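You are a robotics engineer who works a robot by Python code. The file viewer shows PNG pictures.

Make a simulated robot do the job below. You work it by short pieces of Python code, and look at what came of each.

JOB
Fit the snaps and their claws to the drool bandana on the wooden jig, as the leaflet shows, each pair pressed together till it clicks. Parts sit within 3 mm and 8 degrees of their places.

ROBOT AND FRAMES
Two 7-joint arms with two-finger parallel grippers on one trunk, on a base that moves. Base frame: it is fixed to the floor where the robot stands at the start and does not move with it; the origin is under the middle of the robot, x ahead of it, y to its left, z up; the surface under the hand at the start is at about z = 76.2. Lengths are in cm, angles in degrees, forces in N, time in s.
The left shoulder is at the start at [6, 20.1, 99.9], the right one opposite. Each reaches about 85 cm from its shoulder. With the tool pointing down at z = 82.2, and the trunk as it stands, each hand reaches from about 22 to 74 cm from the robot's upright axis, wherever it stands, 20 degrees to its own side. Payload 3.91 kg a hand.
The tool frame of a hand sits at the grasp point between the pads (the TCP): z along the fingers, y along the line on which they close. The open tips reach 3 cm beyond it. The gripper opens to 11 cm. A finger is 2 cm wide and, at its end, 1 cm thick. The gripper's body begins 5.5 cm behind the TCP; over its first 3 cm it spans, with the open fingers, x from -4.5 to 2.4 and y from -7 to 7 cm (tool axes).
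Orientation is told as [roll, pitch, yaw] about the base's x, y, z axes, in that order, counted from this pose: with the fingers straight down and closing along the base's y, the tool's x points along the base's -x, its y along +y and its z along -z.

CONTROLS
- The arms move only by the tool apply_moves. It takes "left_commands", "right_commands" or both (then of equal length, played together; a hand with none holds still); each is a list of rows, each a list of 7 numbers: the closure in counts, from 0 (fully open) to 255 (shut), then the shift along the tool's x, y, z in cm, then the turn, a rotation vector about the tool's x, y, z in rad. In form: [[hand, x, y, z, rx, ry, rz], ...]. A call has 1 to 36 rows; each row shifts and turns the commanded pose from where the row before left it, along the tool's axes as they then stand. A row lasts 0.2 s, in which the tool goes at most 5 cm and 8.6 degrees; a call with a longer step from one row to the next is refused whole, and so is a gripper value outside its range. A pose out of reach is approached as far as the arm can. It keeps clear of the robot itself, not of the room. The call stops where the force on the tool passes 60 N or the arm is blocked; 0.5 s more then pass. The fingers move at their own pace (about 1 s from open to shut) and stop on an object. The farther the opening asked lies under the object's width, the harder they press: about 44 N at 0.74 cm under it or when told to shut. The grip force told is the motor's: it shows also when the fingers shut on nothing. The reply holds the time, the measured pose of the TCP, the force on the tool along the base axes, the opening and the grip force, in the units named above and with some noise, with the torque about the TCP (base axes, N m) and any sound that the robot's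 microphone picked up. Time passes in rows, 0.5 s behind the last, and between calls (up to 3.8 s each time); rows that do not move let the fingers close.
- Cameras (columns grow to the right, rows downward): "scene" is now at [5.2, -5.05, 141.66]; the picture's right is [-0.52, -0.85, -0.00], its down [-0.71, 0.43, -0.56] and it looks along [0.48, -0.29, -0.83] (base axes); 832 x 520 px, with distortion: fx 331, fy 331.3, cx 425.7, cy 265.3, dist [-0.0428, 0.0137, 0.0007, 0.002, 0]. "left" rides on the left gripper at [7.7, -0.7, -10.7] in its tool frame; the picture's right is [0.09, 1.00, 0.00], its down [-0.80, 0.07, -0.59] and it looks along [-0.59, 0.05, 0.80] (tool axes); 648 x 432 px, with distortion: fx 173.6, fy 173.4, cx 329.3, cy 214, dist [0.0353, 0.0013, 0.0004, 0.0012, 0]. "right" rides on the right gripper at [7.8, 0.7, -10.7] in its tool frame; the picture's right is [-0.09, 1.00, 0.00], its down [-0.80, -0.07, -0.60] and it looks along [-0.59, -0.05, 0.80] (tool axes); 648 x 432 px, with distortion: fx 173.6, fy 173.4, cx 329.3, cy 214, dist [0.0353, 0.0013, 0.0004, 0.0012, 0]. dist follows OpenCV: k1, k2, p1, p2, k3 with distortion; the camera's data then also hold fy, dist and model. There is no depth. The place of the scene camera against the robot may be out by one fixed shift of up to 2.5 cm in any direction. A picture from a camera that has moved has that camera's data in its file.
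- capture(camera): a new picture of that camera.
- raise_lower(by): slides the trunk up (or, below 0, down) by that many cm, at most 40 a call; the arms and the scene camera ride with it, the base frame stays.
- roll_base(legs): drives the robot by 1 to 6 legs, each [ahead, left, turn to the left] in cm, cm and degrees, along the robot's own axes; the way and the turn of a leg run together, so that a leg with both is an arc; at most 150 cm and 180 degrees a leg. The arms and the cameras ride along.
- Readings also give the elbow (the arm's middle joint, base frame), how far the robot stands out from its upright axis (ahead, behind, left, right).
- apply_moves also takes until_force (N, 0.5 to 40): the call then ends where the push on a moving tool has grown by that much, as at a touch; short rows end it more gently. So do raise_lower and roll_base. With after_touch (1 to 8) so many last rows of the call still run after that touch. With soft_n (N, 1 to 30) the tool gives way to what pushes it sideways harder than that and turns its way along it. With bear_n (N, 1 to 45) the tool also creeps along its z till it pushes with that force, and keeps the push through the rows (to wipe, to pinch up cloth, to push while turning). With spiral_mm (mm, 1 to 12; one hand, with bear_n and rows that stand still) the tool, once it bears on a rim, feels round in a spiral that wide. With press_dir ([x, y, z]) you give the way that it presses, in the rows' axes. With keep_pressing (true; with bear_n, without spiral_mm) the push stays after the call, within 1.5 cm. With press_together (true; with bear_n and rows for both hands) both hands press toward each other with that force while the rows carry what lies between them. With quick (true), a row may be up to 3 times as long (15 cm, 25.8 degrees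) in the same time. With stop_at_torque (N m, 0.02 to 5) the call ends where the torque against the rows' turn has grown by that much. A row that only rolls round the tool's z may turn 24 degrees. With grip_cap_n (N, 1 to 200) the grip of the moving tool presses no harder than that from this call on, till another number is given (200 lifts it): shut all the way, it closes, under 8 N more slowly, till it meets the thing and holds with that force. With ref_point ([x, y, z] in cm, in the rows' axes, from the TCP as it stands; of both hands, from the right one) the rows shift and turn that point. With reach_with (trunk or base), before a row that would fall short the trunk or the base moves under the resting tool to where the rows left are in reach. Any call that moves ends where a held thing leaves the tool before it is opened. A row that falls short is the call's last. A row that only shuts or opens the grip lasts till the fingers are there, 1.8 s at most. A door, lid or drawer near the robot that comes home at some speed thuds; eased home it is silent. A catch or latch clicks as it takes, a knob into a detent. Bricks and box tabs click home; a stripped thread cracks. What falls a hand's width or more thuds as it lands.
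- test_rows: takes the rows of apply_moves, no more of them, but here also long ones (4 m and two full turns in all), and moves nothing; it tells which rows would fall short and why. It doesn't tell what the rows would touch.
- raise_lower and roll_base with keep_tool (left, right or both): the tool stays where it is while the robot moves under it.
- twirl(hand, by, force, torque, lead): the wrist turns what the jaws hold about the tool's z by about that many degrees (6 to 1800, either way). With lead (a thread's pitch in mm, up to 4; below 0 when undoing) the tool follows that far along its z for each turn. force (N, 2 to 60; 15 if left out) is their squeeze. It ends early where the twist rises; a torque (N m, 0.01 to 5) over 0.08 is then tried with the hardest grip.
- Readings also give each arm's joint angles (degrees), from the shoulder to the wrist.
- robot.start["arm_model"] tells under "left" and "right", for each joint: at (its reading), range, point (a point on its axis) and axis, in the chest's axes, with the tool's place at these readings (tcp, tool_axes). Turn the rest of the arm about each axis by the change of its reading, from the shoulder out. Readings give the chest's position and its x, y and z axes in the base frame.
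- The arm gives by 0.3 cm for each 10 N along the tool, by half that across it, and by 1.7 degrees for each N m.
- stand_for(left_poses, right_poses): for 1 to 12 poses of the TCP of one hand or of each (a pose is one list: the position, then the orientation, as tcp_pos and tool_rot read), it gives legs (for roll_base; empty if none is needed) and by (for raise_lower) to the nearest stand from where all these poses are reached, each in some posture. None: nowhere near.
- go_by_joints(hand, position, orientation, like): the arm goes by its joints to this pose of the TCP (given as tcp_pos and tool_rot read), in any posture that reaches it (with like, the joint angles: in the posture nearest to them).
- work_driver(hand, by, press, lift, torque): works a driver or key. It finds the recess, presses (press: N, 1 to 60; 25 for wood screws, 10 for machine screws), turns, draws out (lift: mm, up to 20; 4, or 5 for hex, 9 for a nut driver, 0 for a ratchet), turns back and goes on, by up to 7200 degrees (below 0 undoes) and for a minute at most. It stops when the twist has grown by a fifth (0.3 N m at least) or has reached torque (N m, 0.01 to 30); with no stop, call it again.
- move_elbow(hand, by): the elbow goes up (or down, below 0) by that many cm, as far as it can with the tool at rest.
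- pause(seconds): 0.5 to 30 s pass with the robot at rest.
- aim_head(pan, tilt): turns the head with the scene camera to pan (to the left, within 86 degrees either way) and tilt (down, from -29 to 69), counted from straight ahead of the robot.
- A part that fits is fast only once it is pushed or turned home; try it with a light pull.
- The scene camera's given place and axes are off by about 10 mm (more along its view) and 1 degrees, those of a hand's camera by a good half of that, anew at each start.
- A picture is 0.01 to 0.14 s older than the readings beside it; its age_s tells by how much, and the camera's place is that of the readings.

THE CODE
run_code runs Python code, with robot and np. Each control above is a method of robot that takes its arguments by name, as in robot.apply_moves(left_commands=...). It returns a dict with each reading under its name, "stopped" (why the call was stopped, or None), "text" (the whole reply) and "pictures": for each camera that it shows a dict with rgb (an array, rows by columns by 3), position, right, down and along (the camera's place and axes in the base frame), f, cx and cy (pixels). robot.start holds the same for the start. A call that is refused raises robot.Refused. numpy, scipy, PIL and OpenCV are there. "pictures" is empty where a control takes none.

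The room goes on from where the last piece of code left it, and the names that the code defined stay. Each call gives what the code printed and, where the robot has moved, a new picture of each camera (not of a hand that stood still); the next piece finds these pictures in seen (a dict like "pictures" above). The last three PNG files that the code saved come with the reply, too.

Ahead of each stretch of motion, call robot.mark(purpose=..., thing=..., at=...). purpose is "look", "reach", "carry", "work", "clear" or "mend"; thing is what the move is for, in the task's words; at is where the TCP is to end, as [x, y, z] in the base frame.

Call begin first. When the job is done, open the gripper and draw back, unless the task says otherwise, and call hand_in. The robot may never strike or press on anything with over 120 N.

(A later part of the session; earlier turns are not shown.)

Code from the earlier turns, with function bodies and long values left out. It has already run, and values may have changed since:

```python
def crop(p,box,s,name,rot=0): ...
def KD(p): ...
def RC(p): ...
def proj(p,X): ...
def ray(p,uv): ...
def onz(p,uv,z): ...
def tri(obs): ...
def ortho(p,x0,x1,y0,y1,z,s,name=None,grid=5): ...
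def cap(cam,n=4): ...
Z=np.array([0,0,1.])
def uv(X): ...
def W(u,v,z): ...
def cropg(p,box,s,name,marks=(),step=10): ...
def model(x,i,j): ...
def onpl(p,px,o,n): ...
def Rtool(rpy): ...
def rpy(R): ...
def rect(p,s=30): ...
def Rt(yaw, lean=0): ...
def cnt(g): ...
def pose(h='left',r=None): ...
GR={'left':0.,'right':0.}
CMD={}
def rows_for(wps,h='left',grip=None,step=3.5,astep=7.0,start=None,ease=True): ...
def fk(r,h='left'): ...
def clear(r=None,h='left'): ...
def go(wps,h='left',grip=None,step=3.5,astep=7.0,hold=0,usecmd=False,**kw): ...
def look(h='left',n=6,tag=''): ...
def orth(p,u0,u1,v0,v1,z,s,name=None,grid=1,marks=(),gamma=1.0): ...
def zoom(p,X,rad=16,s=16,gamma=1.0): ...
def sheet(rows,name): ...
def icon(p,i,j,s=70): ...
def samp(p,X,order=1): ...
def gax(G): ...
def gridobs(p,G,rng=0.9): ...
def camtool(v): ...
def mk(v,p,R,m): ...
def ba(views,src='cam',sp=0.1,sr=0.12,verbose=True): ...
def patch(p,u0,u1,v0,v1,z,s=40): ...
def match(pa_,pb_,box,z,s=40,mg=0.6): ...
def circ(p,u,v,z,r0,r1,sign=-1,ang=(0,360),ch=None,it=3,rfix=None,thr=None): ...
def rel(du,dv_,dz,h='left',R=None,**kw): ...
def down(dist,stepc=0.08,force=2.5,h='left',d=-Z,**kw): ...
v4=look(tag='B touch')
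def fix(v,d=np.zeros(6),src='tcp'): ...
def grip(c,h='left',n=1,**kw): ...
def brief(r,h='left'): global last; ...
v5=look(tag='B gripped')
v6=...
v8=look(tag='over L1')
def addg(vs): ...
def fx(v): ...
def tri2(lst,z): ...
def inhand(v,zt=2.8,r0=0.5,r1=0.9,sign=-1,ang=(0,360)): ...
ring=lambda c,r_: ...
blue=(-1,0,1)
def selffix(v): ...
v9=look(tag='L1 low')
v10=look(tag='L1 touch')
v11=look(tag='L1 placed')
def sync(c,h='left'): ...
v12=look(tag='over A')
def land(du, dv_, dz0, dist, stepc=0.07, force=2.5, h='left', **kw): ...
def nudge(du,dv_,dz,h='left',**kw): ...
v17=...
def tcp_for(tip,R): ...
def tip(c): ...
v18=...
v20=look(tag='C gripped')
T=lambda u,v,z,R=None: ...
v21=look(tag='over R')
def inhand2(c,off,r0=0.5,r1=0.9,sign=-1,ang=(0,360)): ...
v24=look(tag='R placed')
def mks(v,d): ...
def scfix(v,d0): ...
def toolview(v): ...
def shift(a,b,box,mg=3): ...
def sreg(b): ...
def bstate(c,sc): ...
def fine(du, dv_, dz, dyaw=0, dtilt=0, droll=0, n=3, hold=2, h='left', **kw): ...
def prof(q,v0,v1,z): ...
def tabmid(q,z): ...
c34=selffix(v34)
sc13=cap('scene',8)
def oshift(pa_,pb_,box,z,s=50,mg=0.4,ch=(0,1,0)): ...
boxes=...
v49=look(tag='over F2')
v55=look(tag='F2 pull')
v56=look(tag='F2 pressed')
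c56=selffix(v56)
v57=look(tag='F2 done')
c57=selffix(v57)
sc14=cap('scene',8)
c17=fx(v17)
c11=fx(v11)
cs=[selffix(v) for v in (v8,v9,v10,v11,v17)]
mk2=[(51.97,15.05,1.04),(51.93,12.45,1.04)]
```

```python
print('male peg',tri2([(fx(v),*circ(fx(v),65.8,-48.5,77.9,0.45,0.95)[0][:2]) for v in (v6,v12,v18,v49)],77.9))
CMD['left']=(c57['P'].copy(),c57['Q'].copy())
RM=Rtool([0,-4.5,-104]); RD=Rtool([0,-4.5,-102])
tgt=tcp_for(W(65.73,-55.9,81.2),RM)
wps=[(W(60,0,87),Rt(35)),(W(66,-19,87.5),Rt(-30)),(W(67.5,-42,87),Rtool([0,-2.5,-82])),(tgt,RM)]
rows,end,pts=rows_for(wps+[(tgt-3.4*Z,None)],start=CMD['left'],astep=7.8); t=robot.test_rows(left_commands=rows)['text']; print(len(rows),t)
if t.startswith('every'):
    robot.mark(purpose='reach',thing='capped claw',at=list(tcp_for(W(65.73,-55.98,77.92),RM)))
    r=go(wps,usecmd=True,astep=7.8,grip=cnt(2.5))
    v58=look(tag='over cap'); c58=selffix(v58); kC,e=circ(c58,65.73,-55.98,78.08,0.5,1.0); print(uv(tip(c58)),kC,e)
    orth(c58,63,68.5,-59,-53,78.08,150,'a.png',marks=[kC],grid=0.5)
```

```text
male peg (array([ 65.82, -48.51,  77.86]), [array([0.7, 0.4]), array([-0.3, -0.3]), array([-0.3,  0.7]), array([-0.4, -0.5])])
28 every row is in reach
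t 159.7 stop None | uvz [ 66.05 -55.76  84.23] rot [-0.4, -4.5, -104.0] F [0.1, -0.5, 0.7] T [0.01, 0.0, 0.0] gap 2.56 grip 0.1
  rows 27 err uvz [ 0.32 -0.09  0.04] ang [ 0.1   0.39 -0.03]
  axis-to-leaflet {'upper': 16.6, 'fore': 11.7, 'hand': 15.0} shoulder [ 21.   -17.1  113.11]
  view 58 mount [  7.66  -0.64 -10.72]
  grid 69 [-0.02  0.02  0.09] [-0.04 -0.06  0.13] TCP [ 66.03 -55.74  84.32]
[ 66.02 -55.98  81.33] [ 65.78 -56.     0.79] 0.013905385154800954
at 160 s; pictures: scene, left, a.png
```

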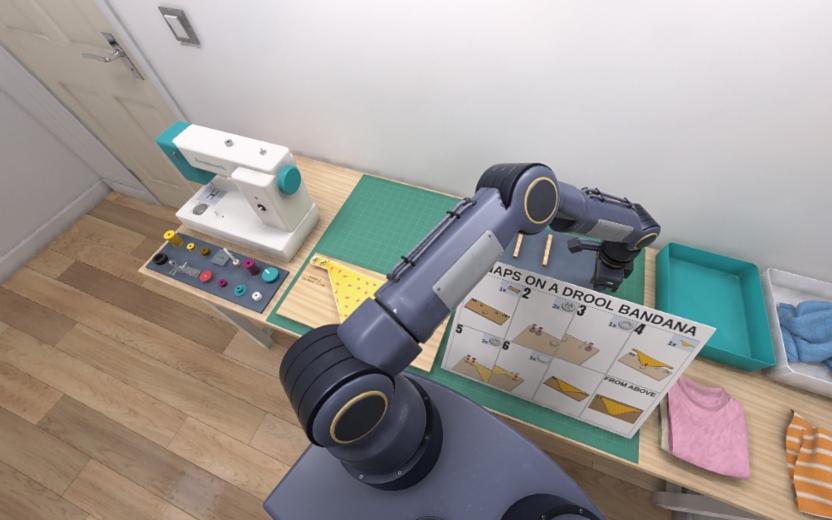

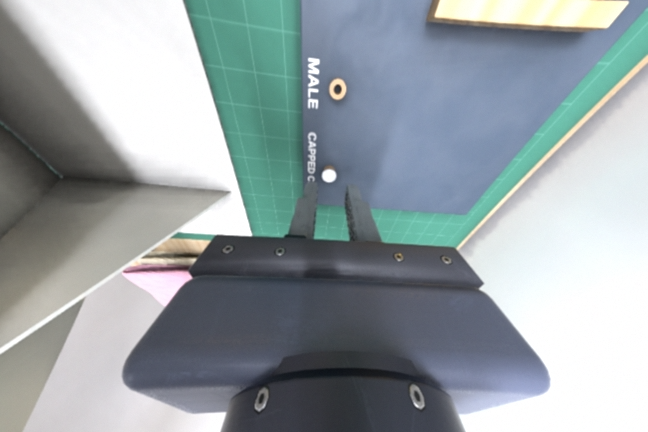

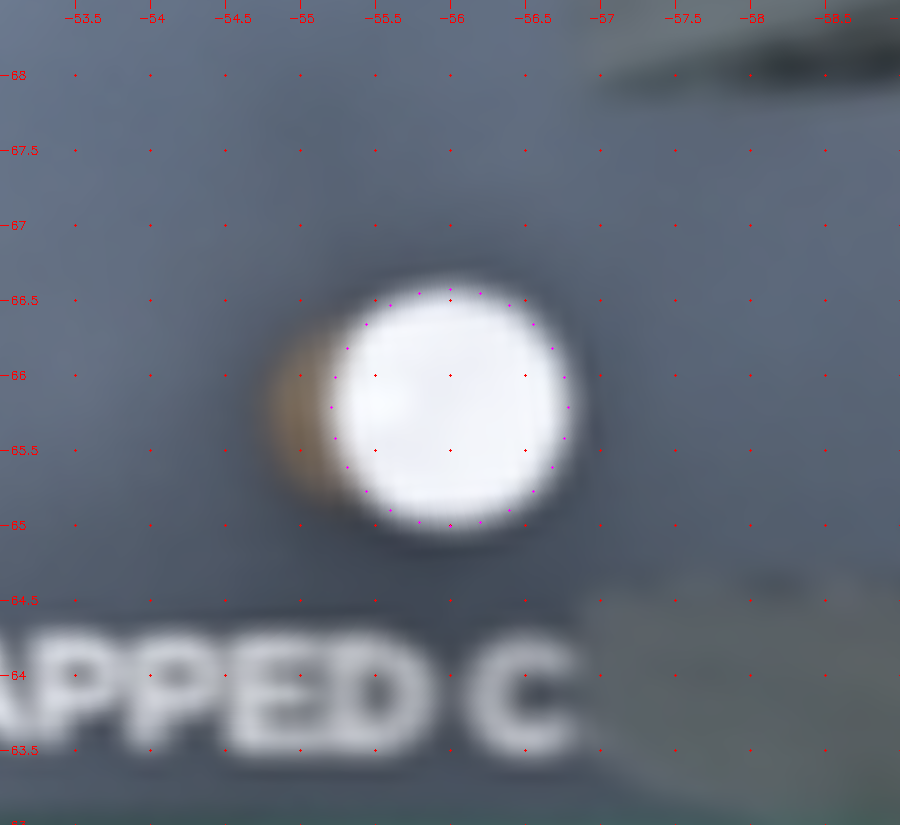

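```python
sync(c58)
r=go([(tcp_for(W(65.8,-56.0,79.6),RM),None),(tcp_for(W(65.78,-56.05,77.93),RM),None)],usecmd=True,step=0.9,until_force=3)
v59=look(tag='at cap'); c59=selffix(v59); k,e=circ(c59,65.75,-56,78.08,0.5,1.0); print(uv(tip(c59)),k,e,rpy(c59['Q']))
sheet([[zoom(v59,(331,192),30,11)]],'a.png')
```

```text
t 162.4 stop None | uvz [ 65.77 -55.74  80.85] rot [-0.4, -4.5, -103.9] F [-0.5, 0.3, -0.4] T [0.03, 0.02, -0.05] gap 2.56 grip 0.2
  rows 6 err uvz [-0.01  0.07 -0.07] ang [0.1  0.39 0.07]
  axis-to-leaflet {'upper': 14.8, 'fore': 9.6, 'hand': 14.9} shoulder [ 21.   -17.1  113.11]
  view 59 mount [  7.79  -0.62 -10.72]
  grid 42 [-0.06  0.07  0.06] [ 0.   -0.09  0.06] TCP [ 65.71 -55.67  80.91]
[ 65.69 -55.91  77.92] [ 65.8  -55.99   0.79] 0.009789142612377011 [  -0.32   -4.47 -103.84]
at 162 s; pictures: scene, left, a.png
```

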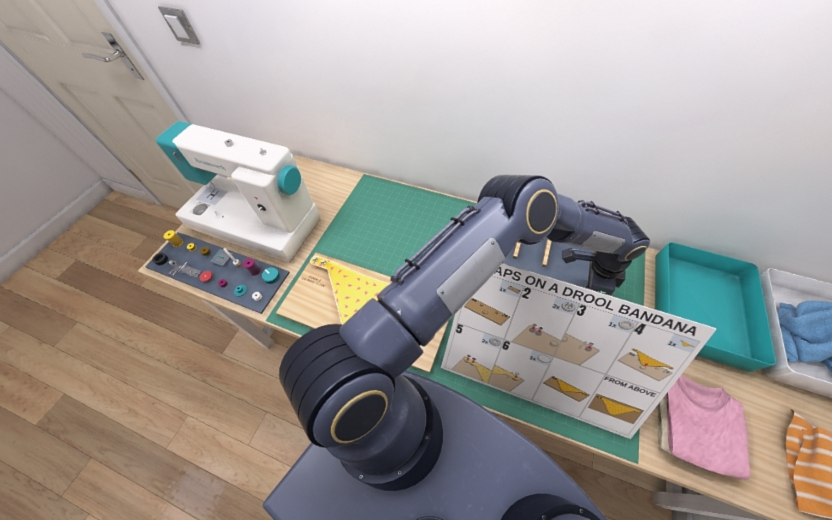

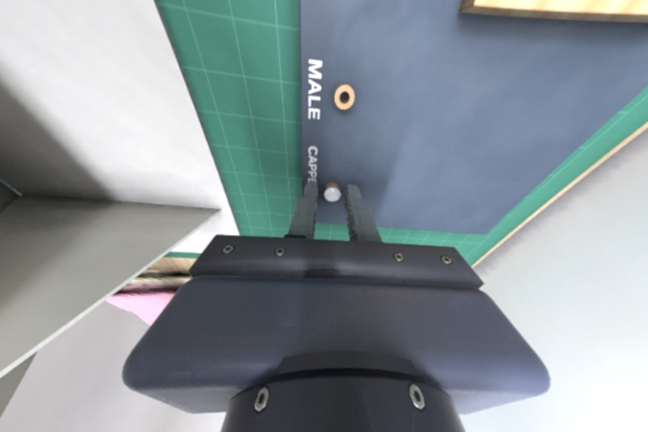

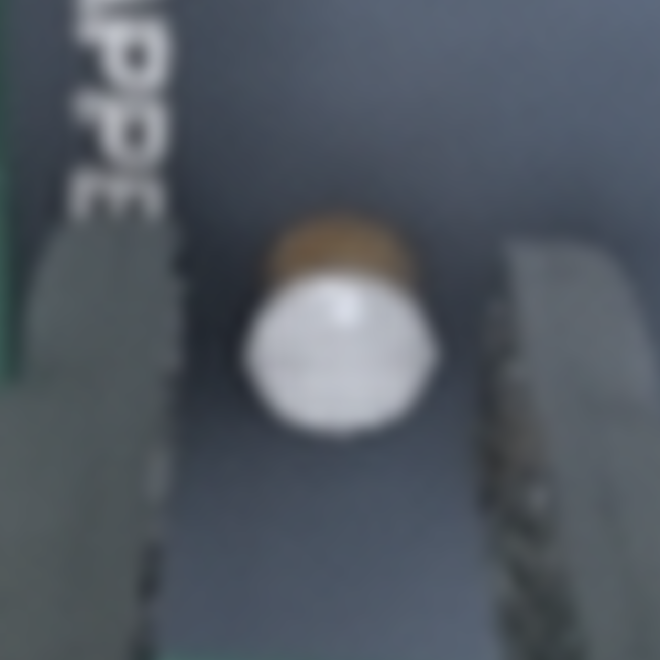

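```python
sync(c59); R=CMD['left'][1]
rows=[[GR['left'],*map(float,R.T@W(0.09,0,-0.03)),0,0,0],[255,0,0,0,0,0,0],[255,0,0,0,0,0,0]]
r=robot.apply_moves(left_commands=rows,grip_cap_n=14); GR['left']=255; brief(r)
v60=look(tag='cap gripped'); c60=selffix(v60); k,e=circ(c60,65.78,-56,78.08,0.5,1.0); print(uv(tip(c60)),k,e)
offK=c60['Q'].T@(W(k[0],k[1],78.08)-c60['P']); print(offK); sync(c60)
if 1.3<r['left_finger_gap']<1.7:
    robot.mark(purpose='carry',thing='capped claw',at=list(tcp_for(W(51.42,-21.46,78.9),RD)))
    r=rel(0,0,2.6,step=1.3)
    v61=look(tag='cap lifted'); c61=selffix(v61); print(inhand2(c61,offK,0.5,1.0))
    sheet([[zoom(c,(331,188),24,13) for c in (v60,v61)]],'a.png')
```

```text
t 164.1 stop None | uvz [ 65.81 -55.68  80.97] rot [-0.4, -4.6, -103.7] F [-0.8, 0.9, 1.9] T [0.0, 0.01, -0.06] gap 1.41 grip 11.9
  extra {'left_mean force': [-0.65, 0.66, 1.6], 'right_mean force': [-0.04, 0.07, -0.13]}
  view 60 mount [  7.74  -0.6  -10.64]
  grid 44 [-0.    0.07 -0.03] [-0.   -0.06 -0.08] TCP [ 65.8  -55.62  80.94]
[ 65.78 -55.86  77.95] [ 65.83 -55.95   0.78] 0.02529254010657298
[-0.1   0.04  2.88]
t 165.2 stop None | uvz [ 65.83 -55.71  83.53] rot [-0.4, -4.6, -103.7] F [0.3, 0.3, -0.5] T [0.01, 0.02, -0.03] gap 1.41 grip 11.3
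  rows 4 err uvz [ 0.03 -0.09 -0.01] ang [-0.    0.41  0.27]
  axis-to-leaflet {'upper': 16.4, 'fore': 11.2, 'hand': 14.8} shoulder [ 21.   -17.1  113.11]
  view 61 mount [  7.91  -0.64 -10.68]
  grid 61 [-0.02  0.13 -0.01] [-0.01 -0.09 -0.06] TCP [ 65.81 -55.58  83.52]
[-0.07  0.03  2.88  0.79  0.03]
at 165 s; pictures: scene, left, a.png
```

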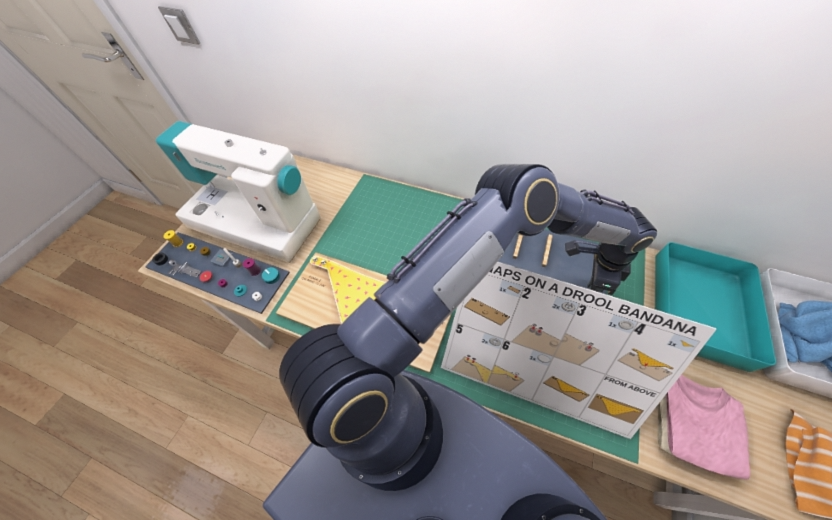

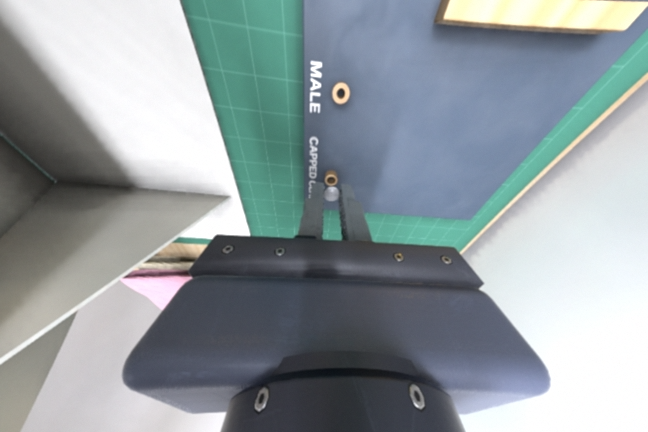

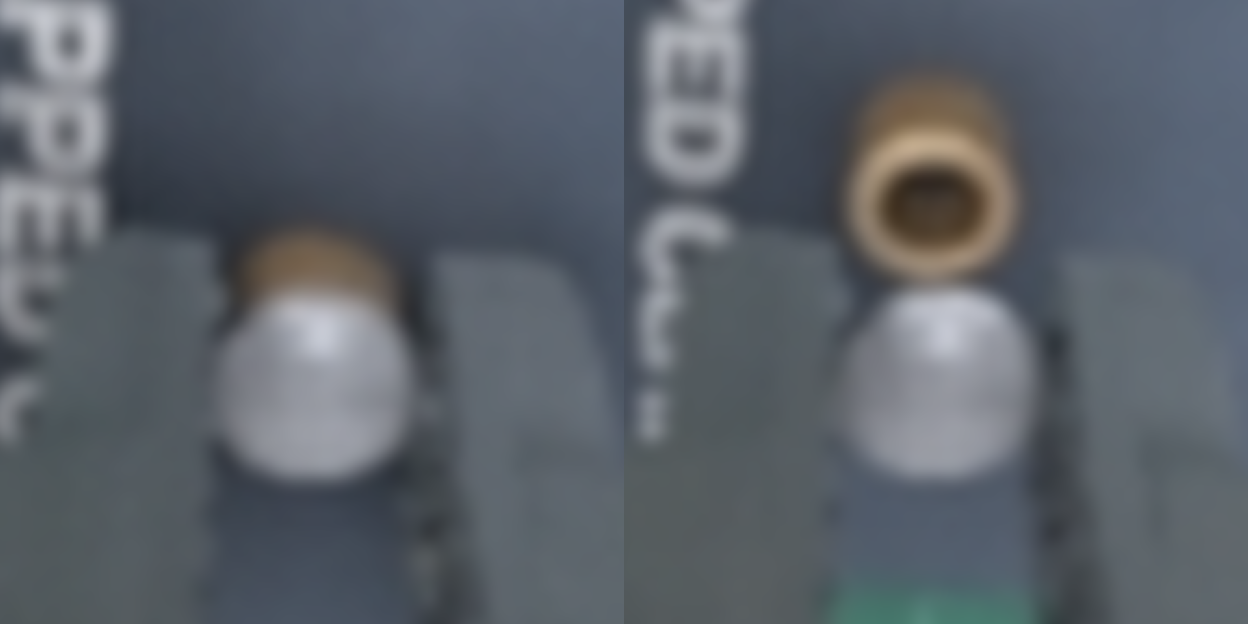

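```python
print(shift(v60,v61,(326,189,337,203),mg=2),shift(v59,v60,(327,189,338,203),mg=2))
for v in (v59,v60,v61): print(v['rgb'][184:206,330:333].mean((1,2)).round().astype(int), (v['rgb'][184:192,330:333,2].mean(1)).round())
for v in (v59,v60,v61): print(v['rgb'][193:196,320:344].mean((0,2)).round().astype(int))
print(circ(c61,65.8,-56,77.86,0.2,0.6,1),circ(c61,65.8,-56,77.86,0.55,0.95,-1,ang=(150,390)))
```

```text
[0.12 0.18] [-0.42 -0.04]
[ 88  90 102 144 194 209 208 204 195 192 192 191 194 195 192 190 177 129  83  73  75  77] [ 69.  73.  92. 142. 198. 216. 216. 211.]
[ 97 103 122 156 187 194 192 182 161 155 155 155 157 160 159 157 144  98  70  71  73  75] [ 78.  86. 112. 155. 193. 201. 200. 190.]
[133 124 127 176 193 191 189 178 158 150 151 150 153 157 158 158 148 110  92  93  94  94] [113. 111. 125. 181. 201. 199. 196. 186.]
[ 44  43  42  72 130 168 180 182 184 188 191 191 193 193 191 188 185 181 175 162 130  82  60  60]
[ 90  90  89  92 106 119 128 133 139 147 152 155 158 156 151 147 143 137 120  95  85  85  93 102]
[ 92  92  91  94 104 116 125 130 135 143 148 151 153 151 147 142 138 133 116  89  74  79  92 104]
(array([ 65.81, -56.03,   0.41]), 0.011736712360556506) (array([ 65.8 , -56.  ,   0.68]), 0.009167026205534202)
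at 165 s; pictures: none, as the robot has not moved
```

```python
sync(c61)
r=go([T(65.5,-49,81.8),T(64,-27,82.3),T(59,-18.2,82.6),T(53.5,-18.0,82.7),T(51.5,-20.5,82.6,RD)],usecmd=True,step=3.2)
v62=look(tag='cap over R'); c62=selffix(v62); print(uv(tip(c62)),inhand2(c62,offK,0.5,1.0),rpy(c62['Q']))
kH,e=circ(c62,51.43,-21.48,78.75,0.15,0.8,1,ch=(.5,.5,-1)); print('H3',kH,e)
for v in (v21,v24): print('die',circ(selffix(v),51.4,-21.43,78.5,0.7,1.3,-1,ch=blue)[0])
sheet([[orth(c,48.5,54.5,-25.5,-17.5,78.75,90,marks=[kH],grid=0.5) for c in (c62,fx(v24))]],'a.png')
```

```text
t 169.7 stop None | uvz [ 51.35 -20.37  85.45] rot [-0.2, -4.4, -101.7] F [0.0, -0.3, 0.4] T [0.04, 0.02, 0.02] gap 1.41 grip 10.6
  rows 17 err uvz [-0.14 -0.11 -0.14] ang [0.14 0.17 0.28]
  axis-to-leaflet {'upper': 31.0, 'fore': 8.2, 'hand': 7.4} shoulder [ 20.73 -17.07 112.91]
  view 62 mount [  7.64  -0.59 -10.6 ]
  grid 99 [-0.05 -0.03  0.03] [-0.04  0.01  0.02] TCP [ 51.3  -20.4   85.48]
[ 51.3  -20.63  82.48] [-0.18  0.02  2.88  0.7   0.03] [  -0.21   -4.44 -101.68]
H3 [ 51.45 -21.46   0.46] 0.0240382299372752
  grid 98 [-0.11  0.07  0.04] [-0.02  0.02 -0.09] TCP [ 51.46 -20.18  85.6 ]
die [ 51.39 -21.39   1.04]
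  grid 90 [-0.03  0.04 -0.03] [-0.01 -0.01 -0.09] TCP [ 51.5  -20.34  85.33]
die [ 51.39 -21.44   1.06]
at 170 s; pictures: scene, left, a.png
```

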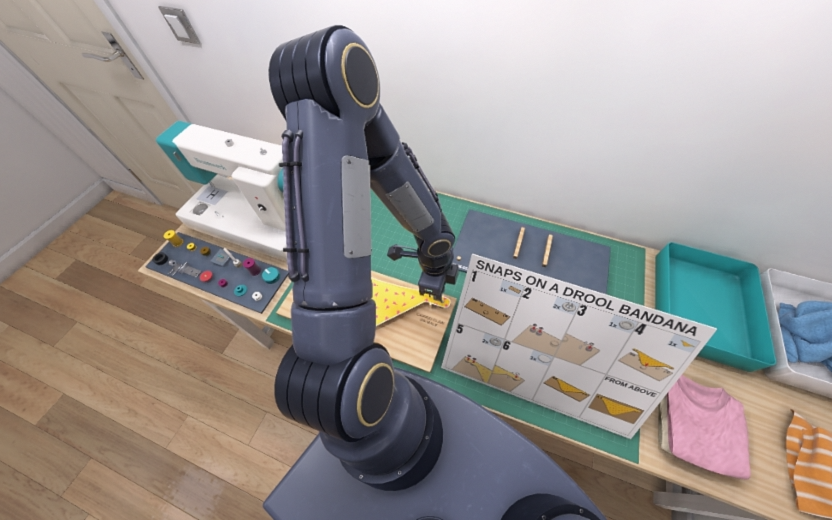

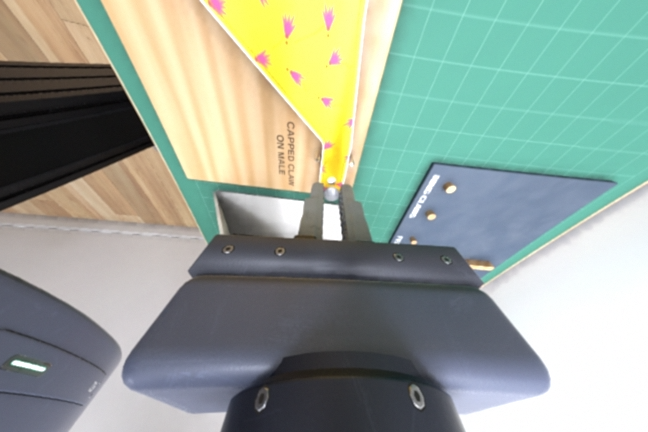

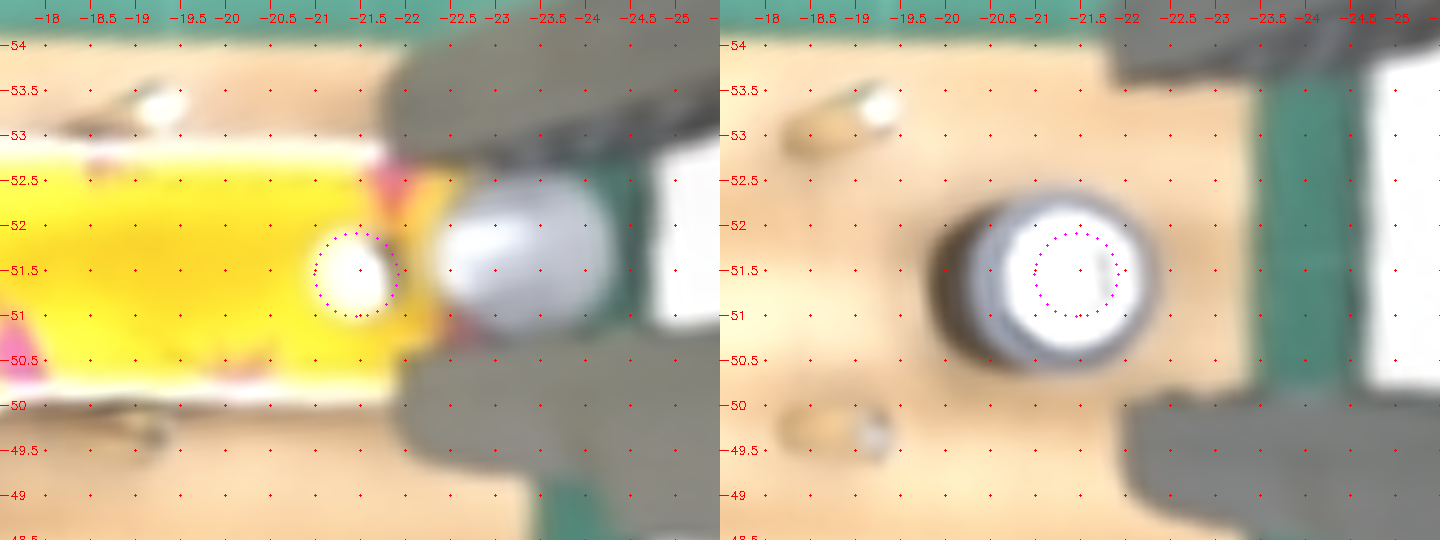

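```python
offK=np.array([-0.11,0.025,2.88]); sync(c62)
r=go([(W(51.43,-21.3,81.0)-RD@offK,None),(W(51.43,-21.45,79.85)-RD@offK,None)],usecmd=True,step=1.0,until_force=3)
v63=look(tag='cap low'); c63=selffix(v63); print('cap',uv(c63['P']+c63['Q']@offK),inhand2(c63,offK,0.5,1.0))
orth(c63,48.5,54.5,-24.5,-17,78.75,150,'a.png',marks=[kH],grid=0.5)
```

```text
t 171.5 stop None | uvz [ 51.57 -21.17  82.76] rot [-0.2, -4.4, -101.7] F [0.0, -1.6, 0.0] T [0.04, 0.01, -0.01] gap 1.41 grip 11.8
  rows 5 err uvz [ 0.18 -0.06  0.05] ang [0.14 0.17 0.28]
  axis-to-leaflet {'upper': 29.5, 'fore': 6.9, 'hand': 6.8} shoulder [ 20.73 -17.08 112.91]
  view 63 mount [  7.83  -0.72 -10.65]
  grid 81 [-0.12  0.13  0.01] [-0.07  0.03 -0.04] TCP [ 51.46 -21.05  82.77]
cap [ 51.48 -21.38  79.91] [0.03 0.03 2.87 0.67 0.02]
at 172 s; pictures: scene, left, a.png
```

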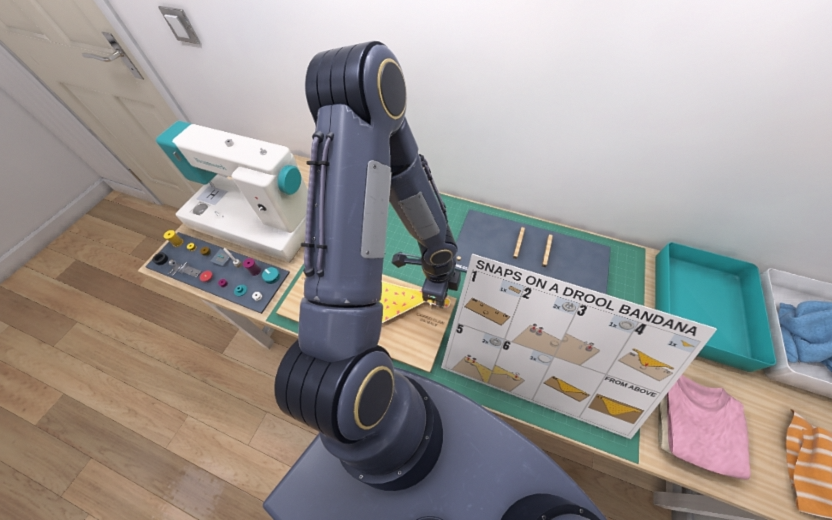

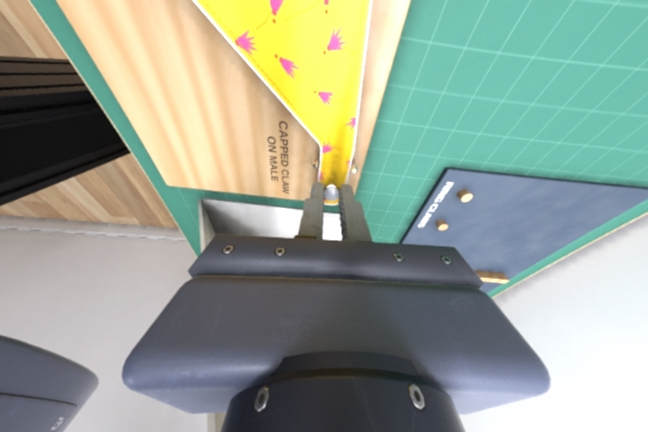

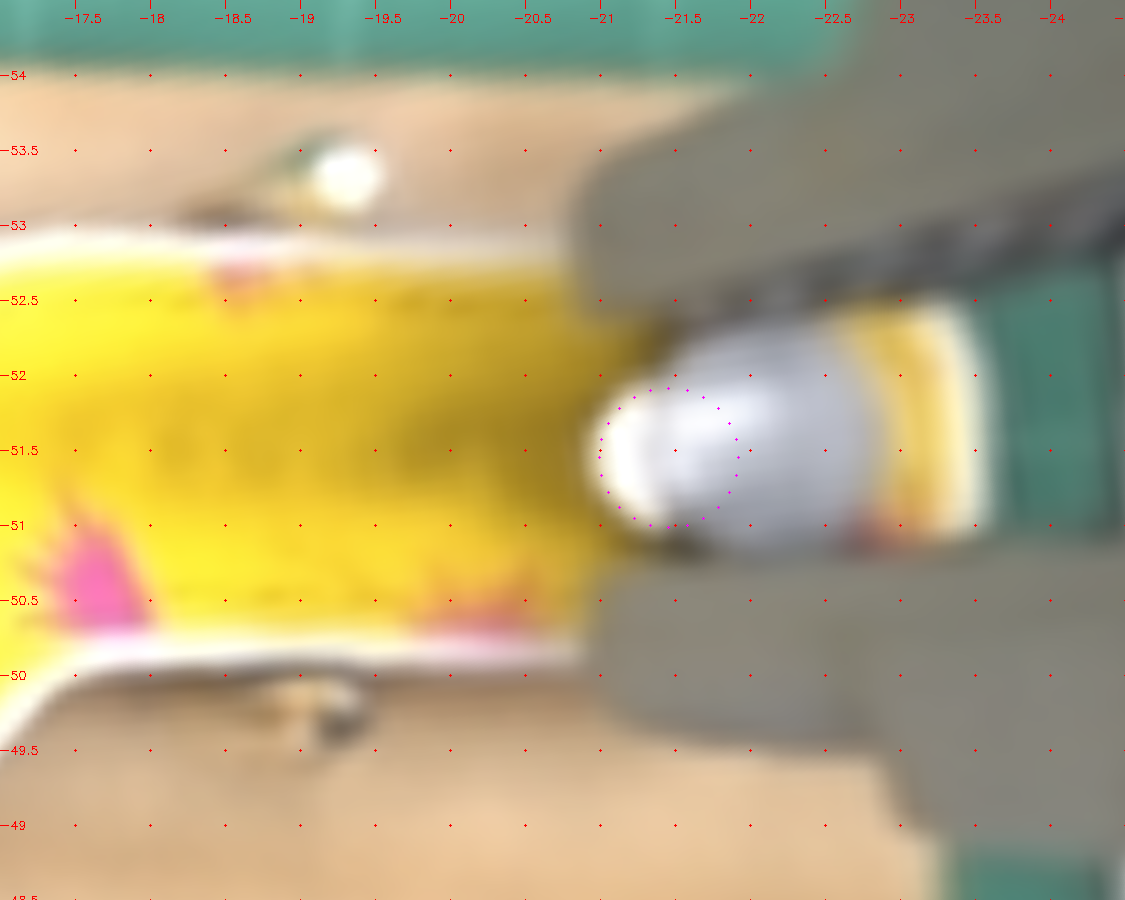

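```python
sync(c63)
robot.mark(purpose='work',thing='capped claw and male snap',at=list(W(51.43,-21.45,79.05)-RD@offK))
r=land(-0.04,-0.06,0.25,1.1,stepc=0.06,force=3)
v64=look(tag='cap touch'); c64=selffix(v64); print('cap',uv(c64['P']+c64['Q']@offK),'tip',uv(tip(c64)),inhand2(c64,offK,0.5,1.0))
orth(c64,48.5,54.5,-24.5,-17,78.75,150,'a.png',marks=[kH],grid=0.5)
```

```text
t 174.9 stop stopped in row 15 (left hand): the force on the tool changed by as much as was asked; the commanded pose now lies on the row's line, as far along as the tool got | uvz [ 51.54 -21.3   82.  ] rot [-0.2, -4.4, -101.7] F [0.0, -0.2, 0.4] T [0.0, 0.0, -0.01] gap 1.41 grip 10.9
  view 64 mount [  7.74  -0.65 -10.69]
  grid 74 [-0.09  0.09 -0.04] [-0.07  0.05 -0.03] TCP [ 51.45 -21.22  81.96]
cap [ 51.48 -21.55  79.09] tip [ 51.45 -21.45  78.96] [-0.09  0.04  2.88  0.73  0.02]
at 175 s; pictures: scene, left, a.png
```

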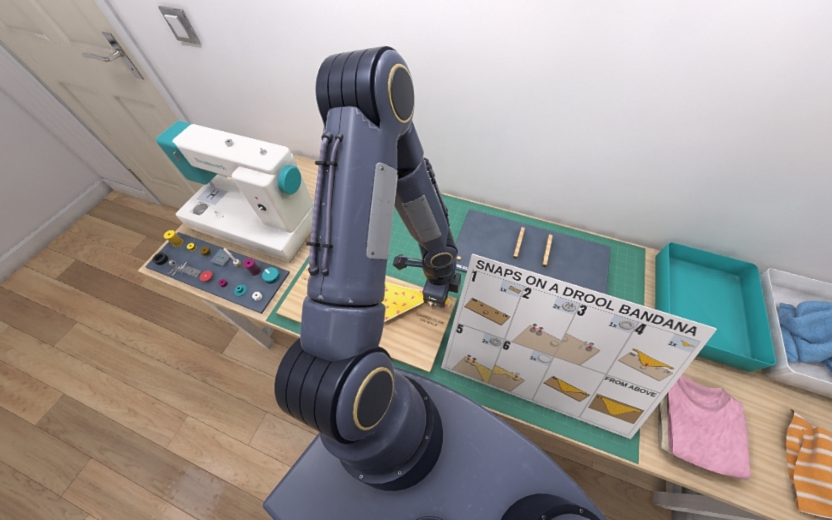

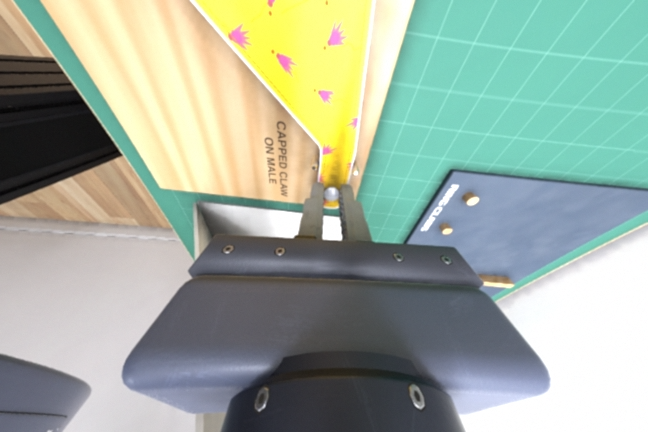

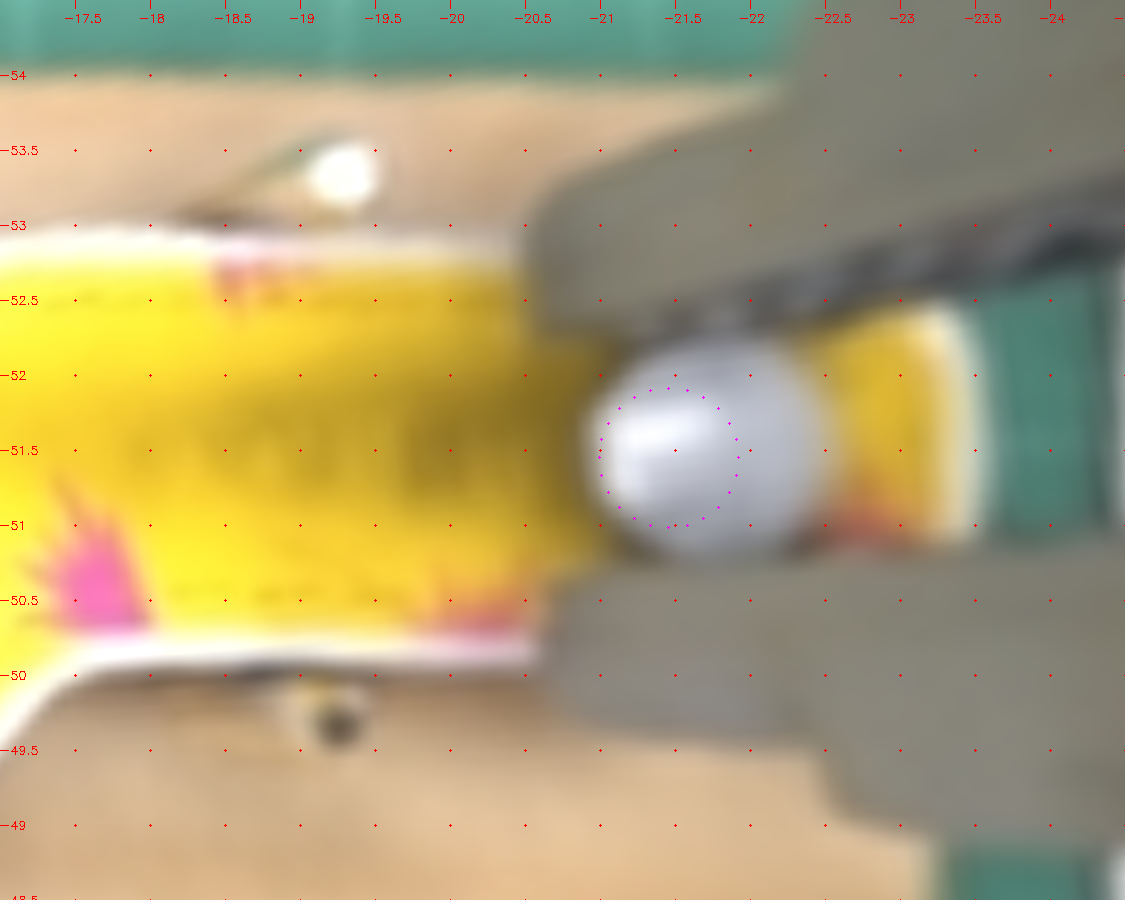

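```python
sync(c64)
r=land(-0.05,0.07,0.0,0.9,stepc=0.07,force=9)
v65=look(tag='cap press'); c65=selffix(v65); print('cap',uv(c65['P']+c65['Q']@offK),'tip',uv(tip(c65)),inhand2(c65,offK,0.5,1.0))
orth(c65,48.5,54.5,-24.5,-17,78.75,150,'a.png',marks=[kH],grid=0.5)
```

```text
t 177.1 stop stopped in row 8 (left hand): the force on the tool changed by as much as was asked; the commanded pose now lies on the row's line, as far along as the tool got | uvz [ 51.37 -21.23  81.96] rot [-0.1, -4.4, -101.8] F [0.4, -0.7, 2.4] T [0.0, -0.04, 0.03] gap 1.41 grip 11.8
  view 65 mount [  7.76  -0.49 -10.66]
  grid 79 [-0.02  0.14 -0.01] [-0.09  0.06  0.04] TCP [ 51.35 -21.09  81.95]
cap [ 51.39 -21.43  79.08] tip [ 51.36 -21.33  78.96] [-0.08  0.05  2.88  0.73  0.02]
at 177 s; pictures: scene, a.png
```

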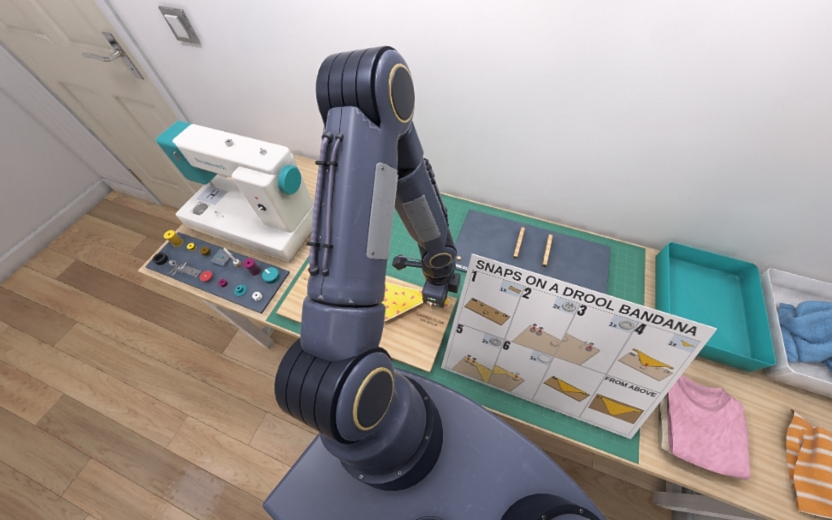

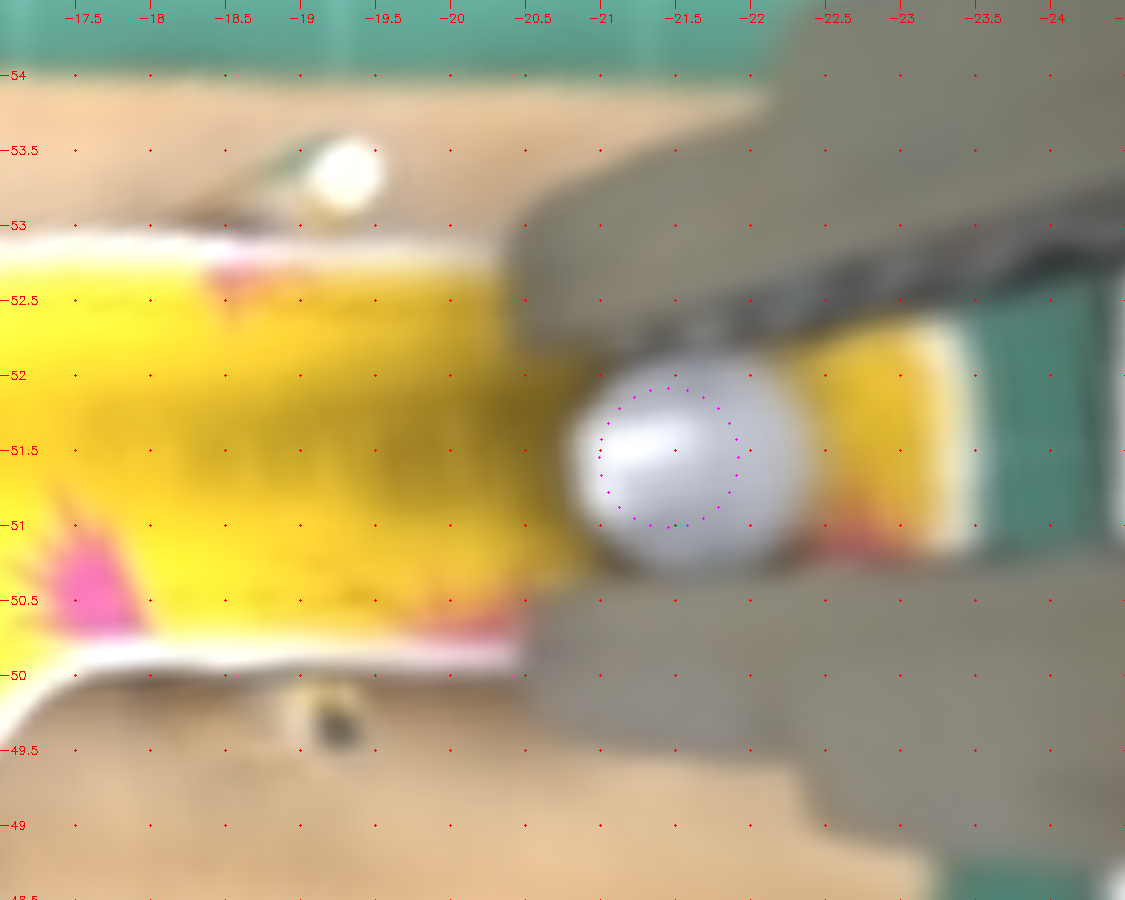

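```python
CMD['left']=(c65['P'].copy(),c65['Q'].copy()); p,R=CMD['left']
RP=Rtool([0,-3,-102]); op=cnt(2.1)
rows=[[255,*map(float,R.T@W(0,0,0.16)),0,0,0],[op,0,0,0,0,0,0]]
r2,end,_=rows_for([(tcp_for(W(51.41,-21.44,79.85),RP),RP)],grip=op,start=(p+0.1*Z,R),step=0.5)
rows+=r2+[[op,0,0,0,0,0,0],[255,0,0,0,0,0,0]]
r=robot.apply_moves(left_commands=rows,grip_cap_n=30); GR['left']=255; CMD['left']=end; brief(r); clear()
v66=look(tag='over cap closed'); c66=selffix(v66); print('tip',uv(tip(c66)),rpy(c66['Q']))
orth(c66,48.5,54.5,-24.5,-17,79.0,150,'a.png',marks=[(51.41,-21.44,.76)],grid=0.5)
```

```text
t 179.8 stop None | uvz [ 51.43 -21.41  82.95] rot [0.1, -2.8, -102.1] F [-0.2, -1.2, 0.1] T [0.01, -0.01, -0.02] gap 0.01 grip 0.2
  extra {'left_mean force': [-0.15, -0.19, -0.29], 'right_mean force': [0.1, -0.06, 0.2]}
  axis-to-leaflet {'upper': 29.3, 'fore': 6.1, 'hand': 6.0} shoulder [ 20.74 -17.08 112.91]
  view 66 mount [  7.89  -0.56 -10.79]
  grid 88 [-0.04  0.13 -0.01] [-0.16  0.13  0.06] TCP [ 51.39 -21.29  82.94]
tip [ 51.39 -21.44  79.95] [   0.01   -2.98 -102.04]
at 180 s; pictures: scene, left, a.png
```

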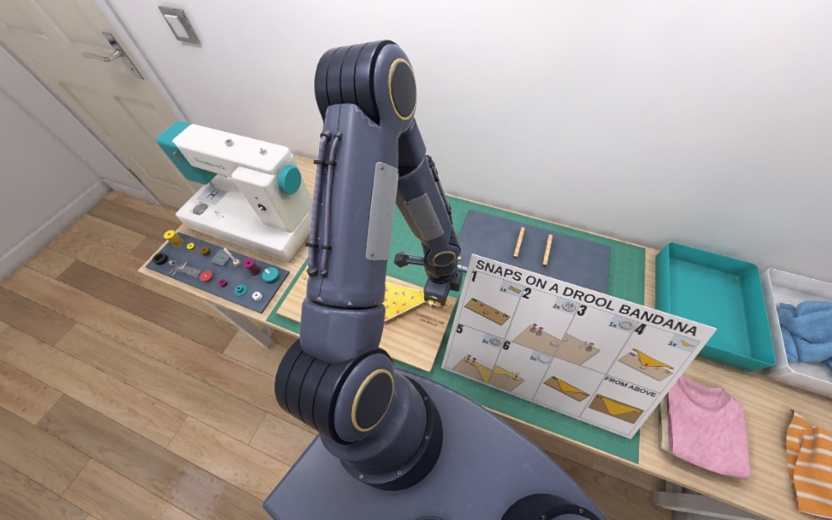

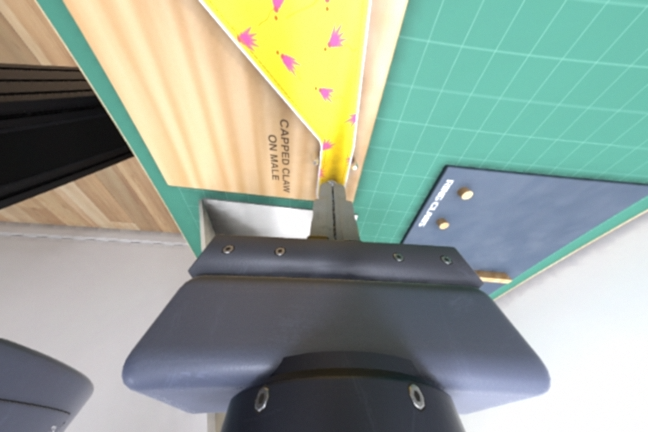

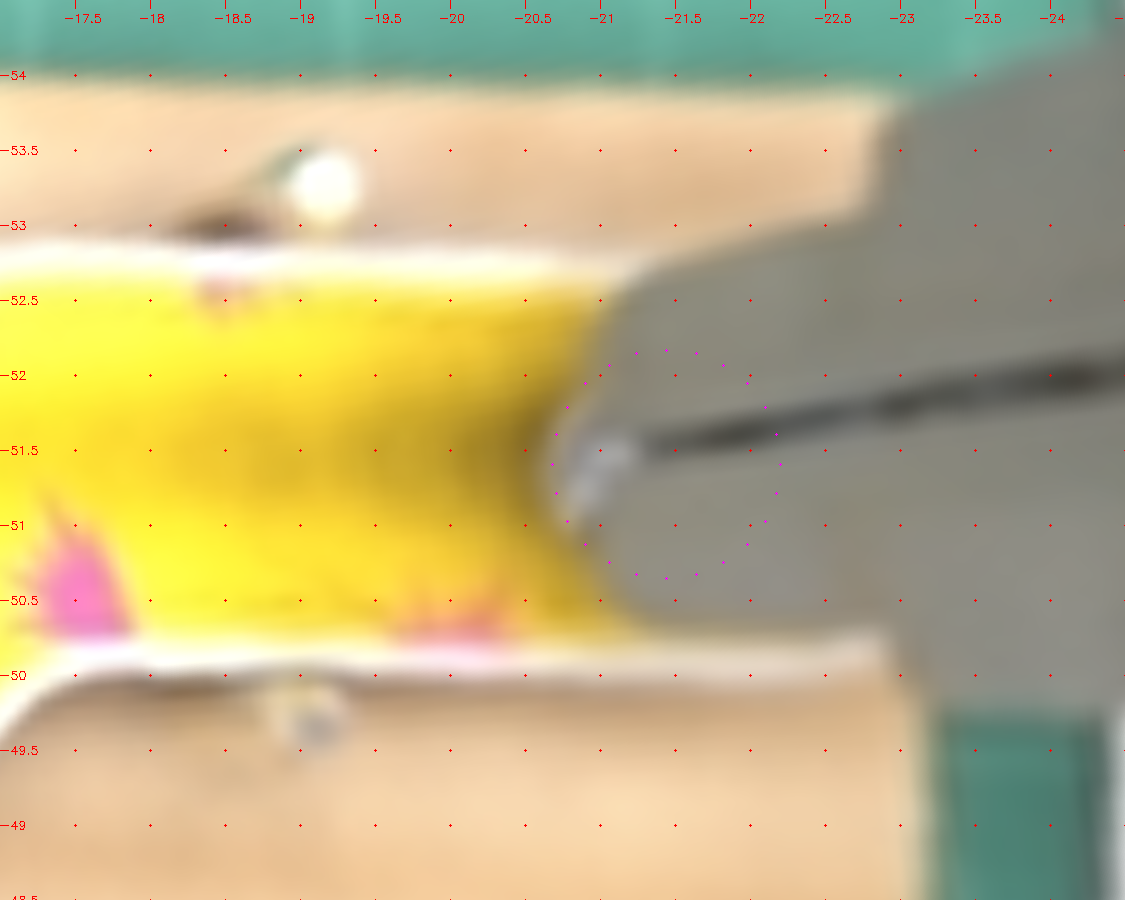

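```python
sync(c66)
print(uv(tip(c66)))
robot.mark(purpose='work',thing='capped claw and male snap',at=[float(x) for x in tcp_for(W(51.40,-21.44,79.0),RP)])
r=land(0.01,0,0.45,1.0,stepc=0.06,force=12)
print(r['text'][-600:])
```

```text
[ 51.39 -21.44  79.95]
t 182.8 stop stopped in row 12 (left hand): the force on the tool changed by as much as was asked; the commanded pose now lies on the row's line, as far along as the tool got | uvz [ 51.5  -21.21  82.14] rot [0.1, -2.8, -102.1] F [1.4, -0.9, 2.0] T [-0.02, -0.04, 0.01] gap 0.01 grip 0.2
  extra {'heard': 'snap'}
10.3, -1.6, -20.7, 101.7, -18.8, 70.2, -26.1]
right_elbow: [-11.15, -65.96, 144.79]
left joints allow a turn about the tool's z of: [160.0, -320.0]
trunk travel left (down, up): [-57.4, 1.6]
robot x, y, heading: [0.65, -35.93, -30.2]
stands out: [42.6, 28.7, 38.4, 51.5]
chest position: [0.7, -36.12, 112.89]
chest axes: [[0.8632, -0.5049, -0.0014], [0.5049, 0.8632, 0.0004], [0.001, -0.001, 1.0]]
head pan, tilt: [36.1, 58.1]
heard: snap
stopped in row 12 (left hand): the force on the tool changed by as much as was asked; the commanded pose now lies on the row's line, as far along as the tool got
at 183 s; pictures: scene, left
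```

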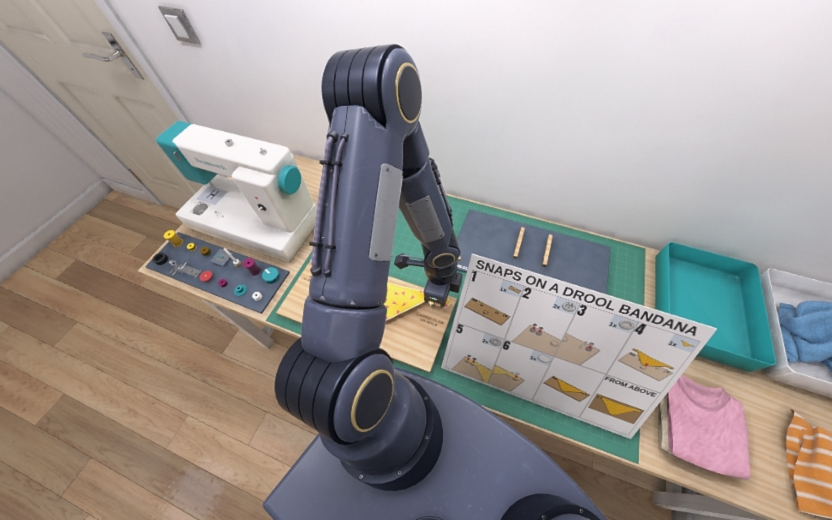

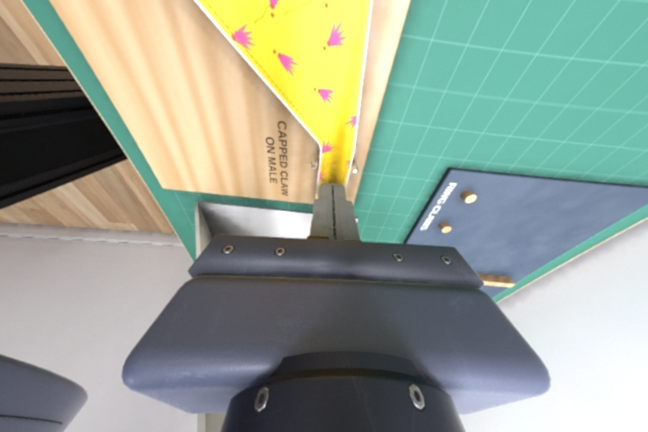

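```python
robot.mark(purpose='clear',thing='capped claw and male snap',at=[float(x) for x in tcp_for(W(51.5,-20.5,83.0),RD)])
r=go([T(51.41,-21.42,80.0,RP),T(51.5,-20.5,83.0,RD)],usecmd=True,grip=cnt(3.0),step=1.0)
v67=look(tag='after cap snap'); c67=selffix(v67)
print(uv(tip(c67)))
orth(c67,48.5,54.5,-24.5,-17.5,79.0,110,'a.png',marks=[(51.41,-21.44,0.6)])
```

```text
t 184.6 stop None | uvz [ 51.58 -20.32  86.15] rot [-0.1, -4.8, -102.0] F [-0.7, -0.6, -0.3] T [0.04, 0.03, 0.02] gap 2.99 grip 0.0
  rows 7 err uvz [ 0.09 -0.05  0.16] ang [-0.27  0.16 -0.01]
  axis-to-leaflet {'upper': 31.4, 'fore': 8.7, 'hand': 7.5} shoulder [ 20.73 -17.07 112.91]
  view 67 mount [  7.74  -0.59 -10.66]
  grid 97 [-0.02  0.11 -0.06] [ 0.04 -0.04 -0.  ] TCP [ 51.56 -20.21  86.09]
[ 51.56 -20.46  83.1 ]
at 185 s; pictures: scene, left, a.png
```

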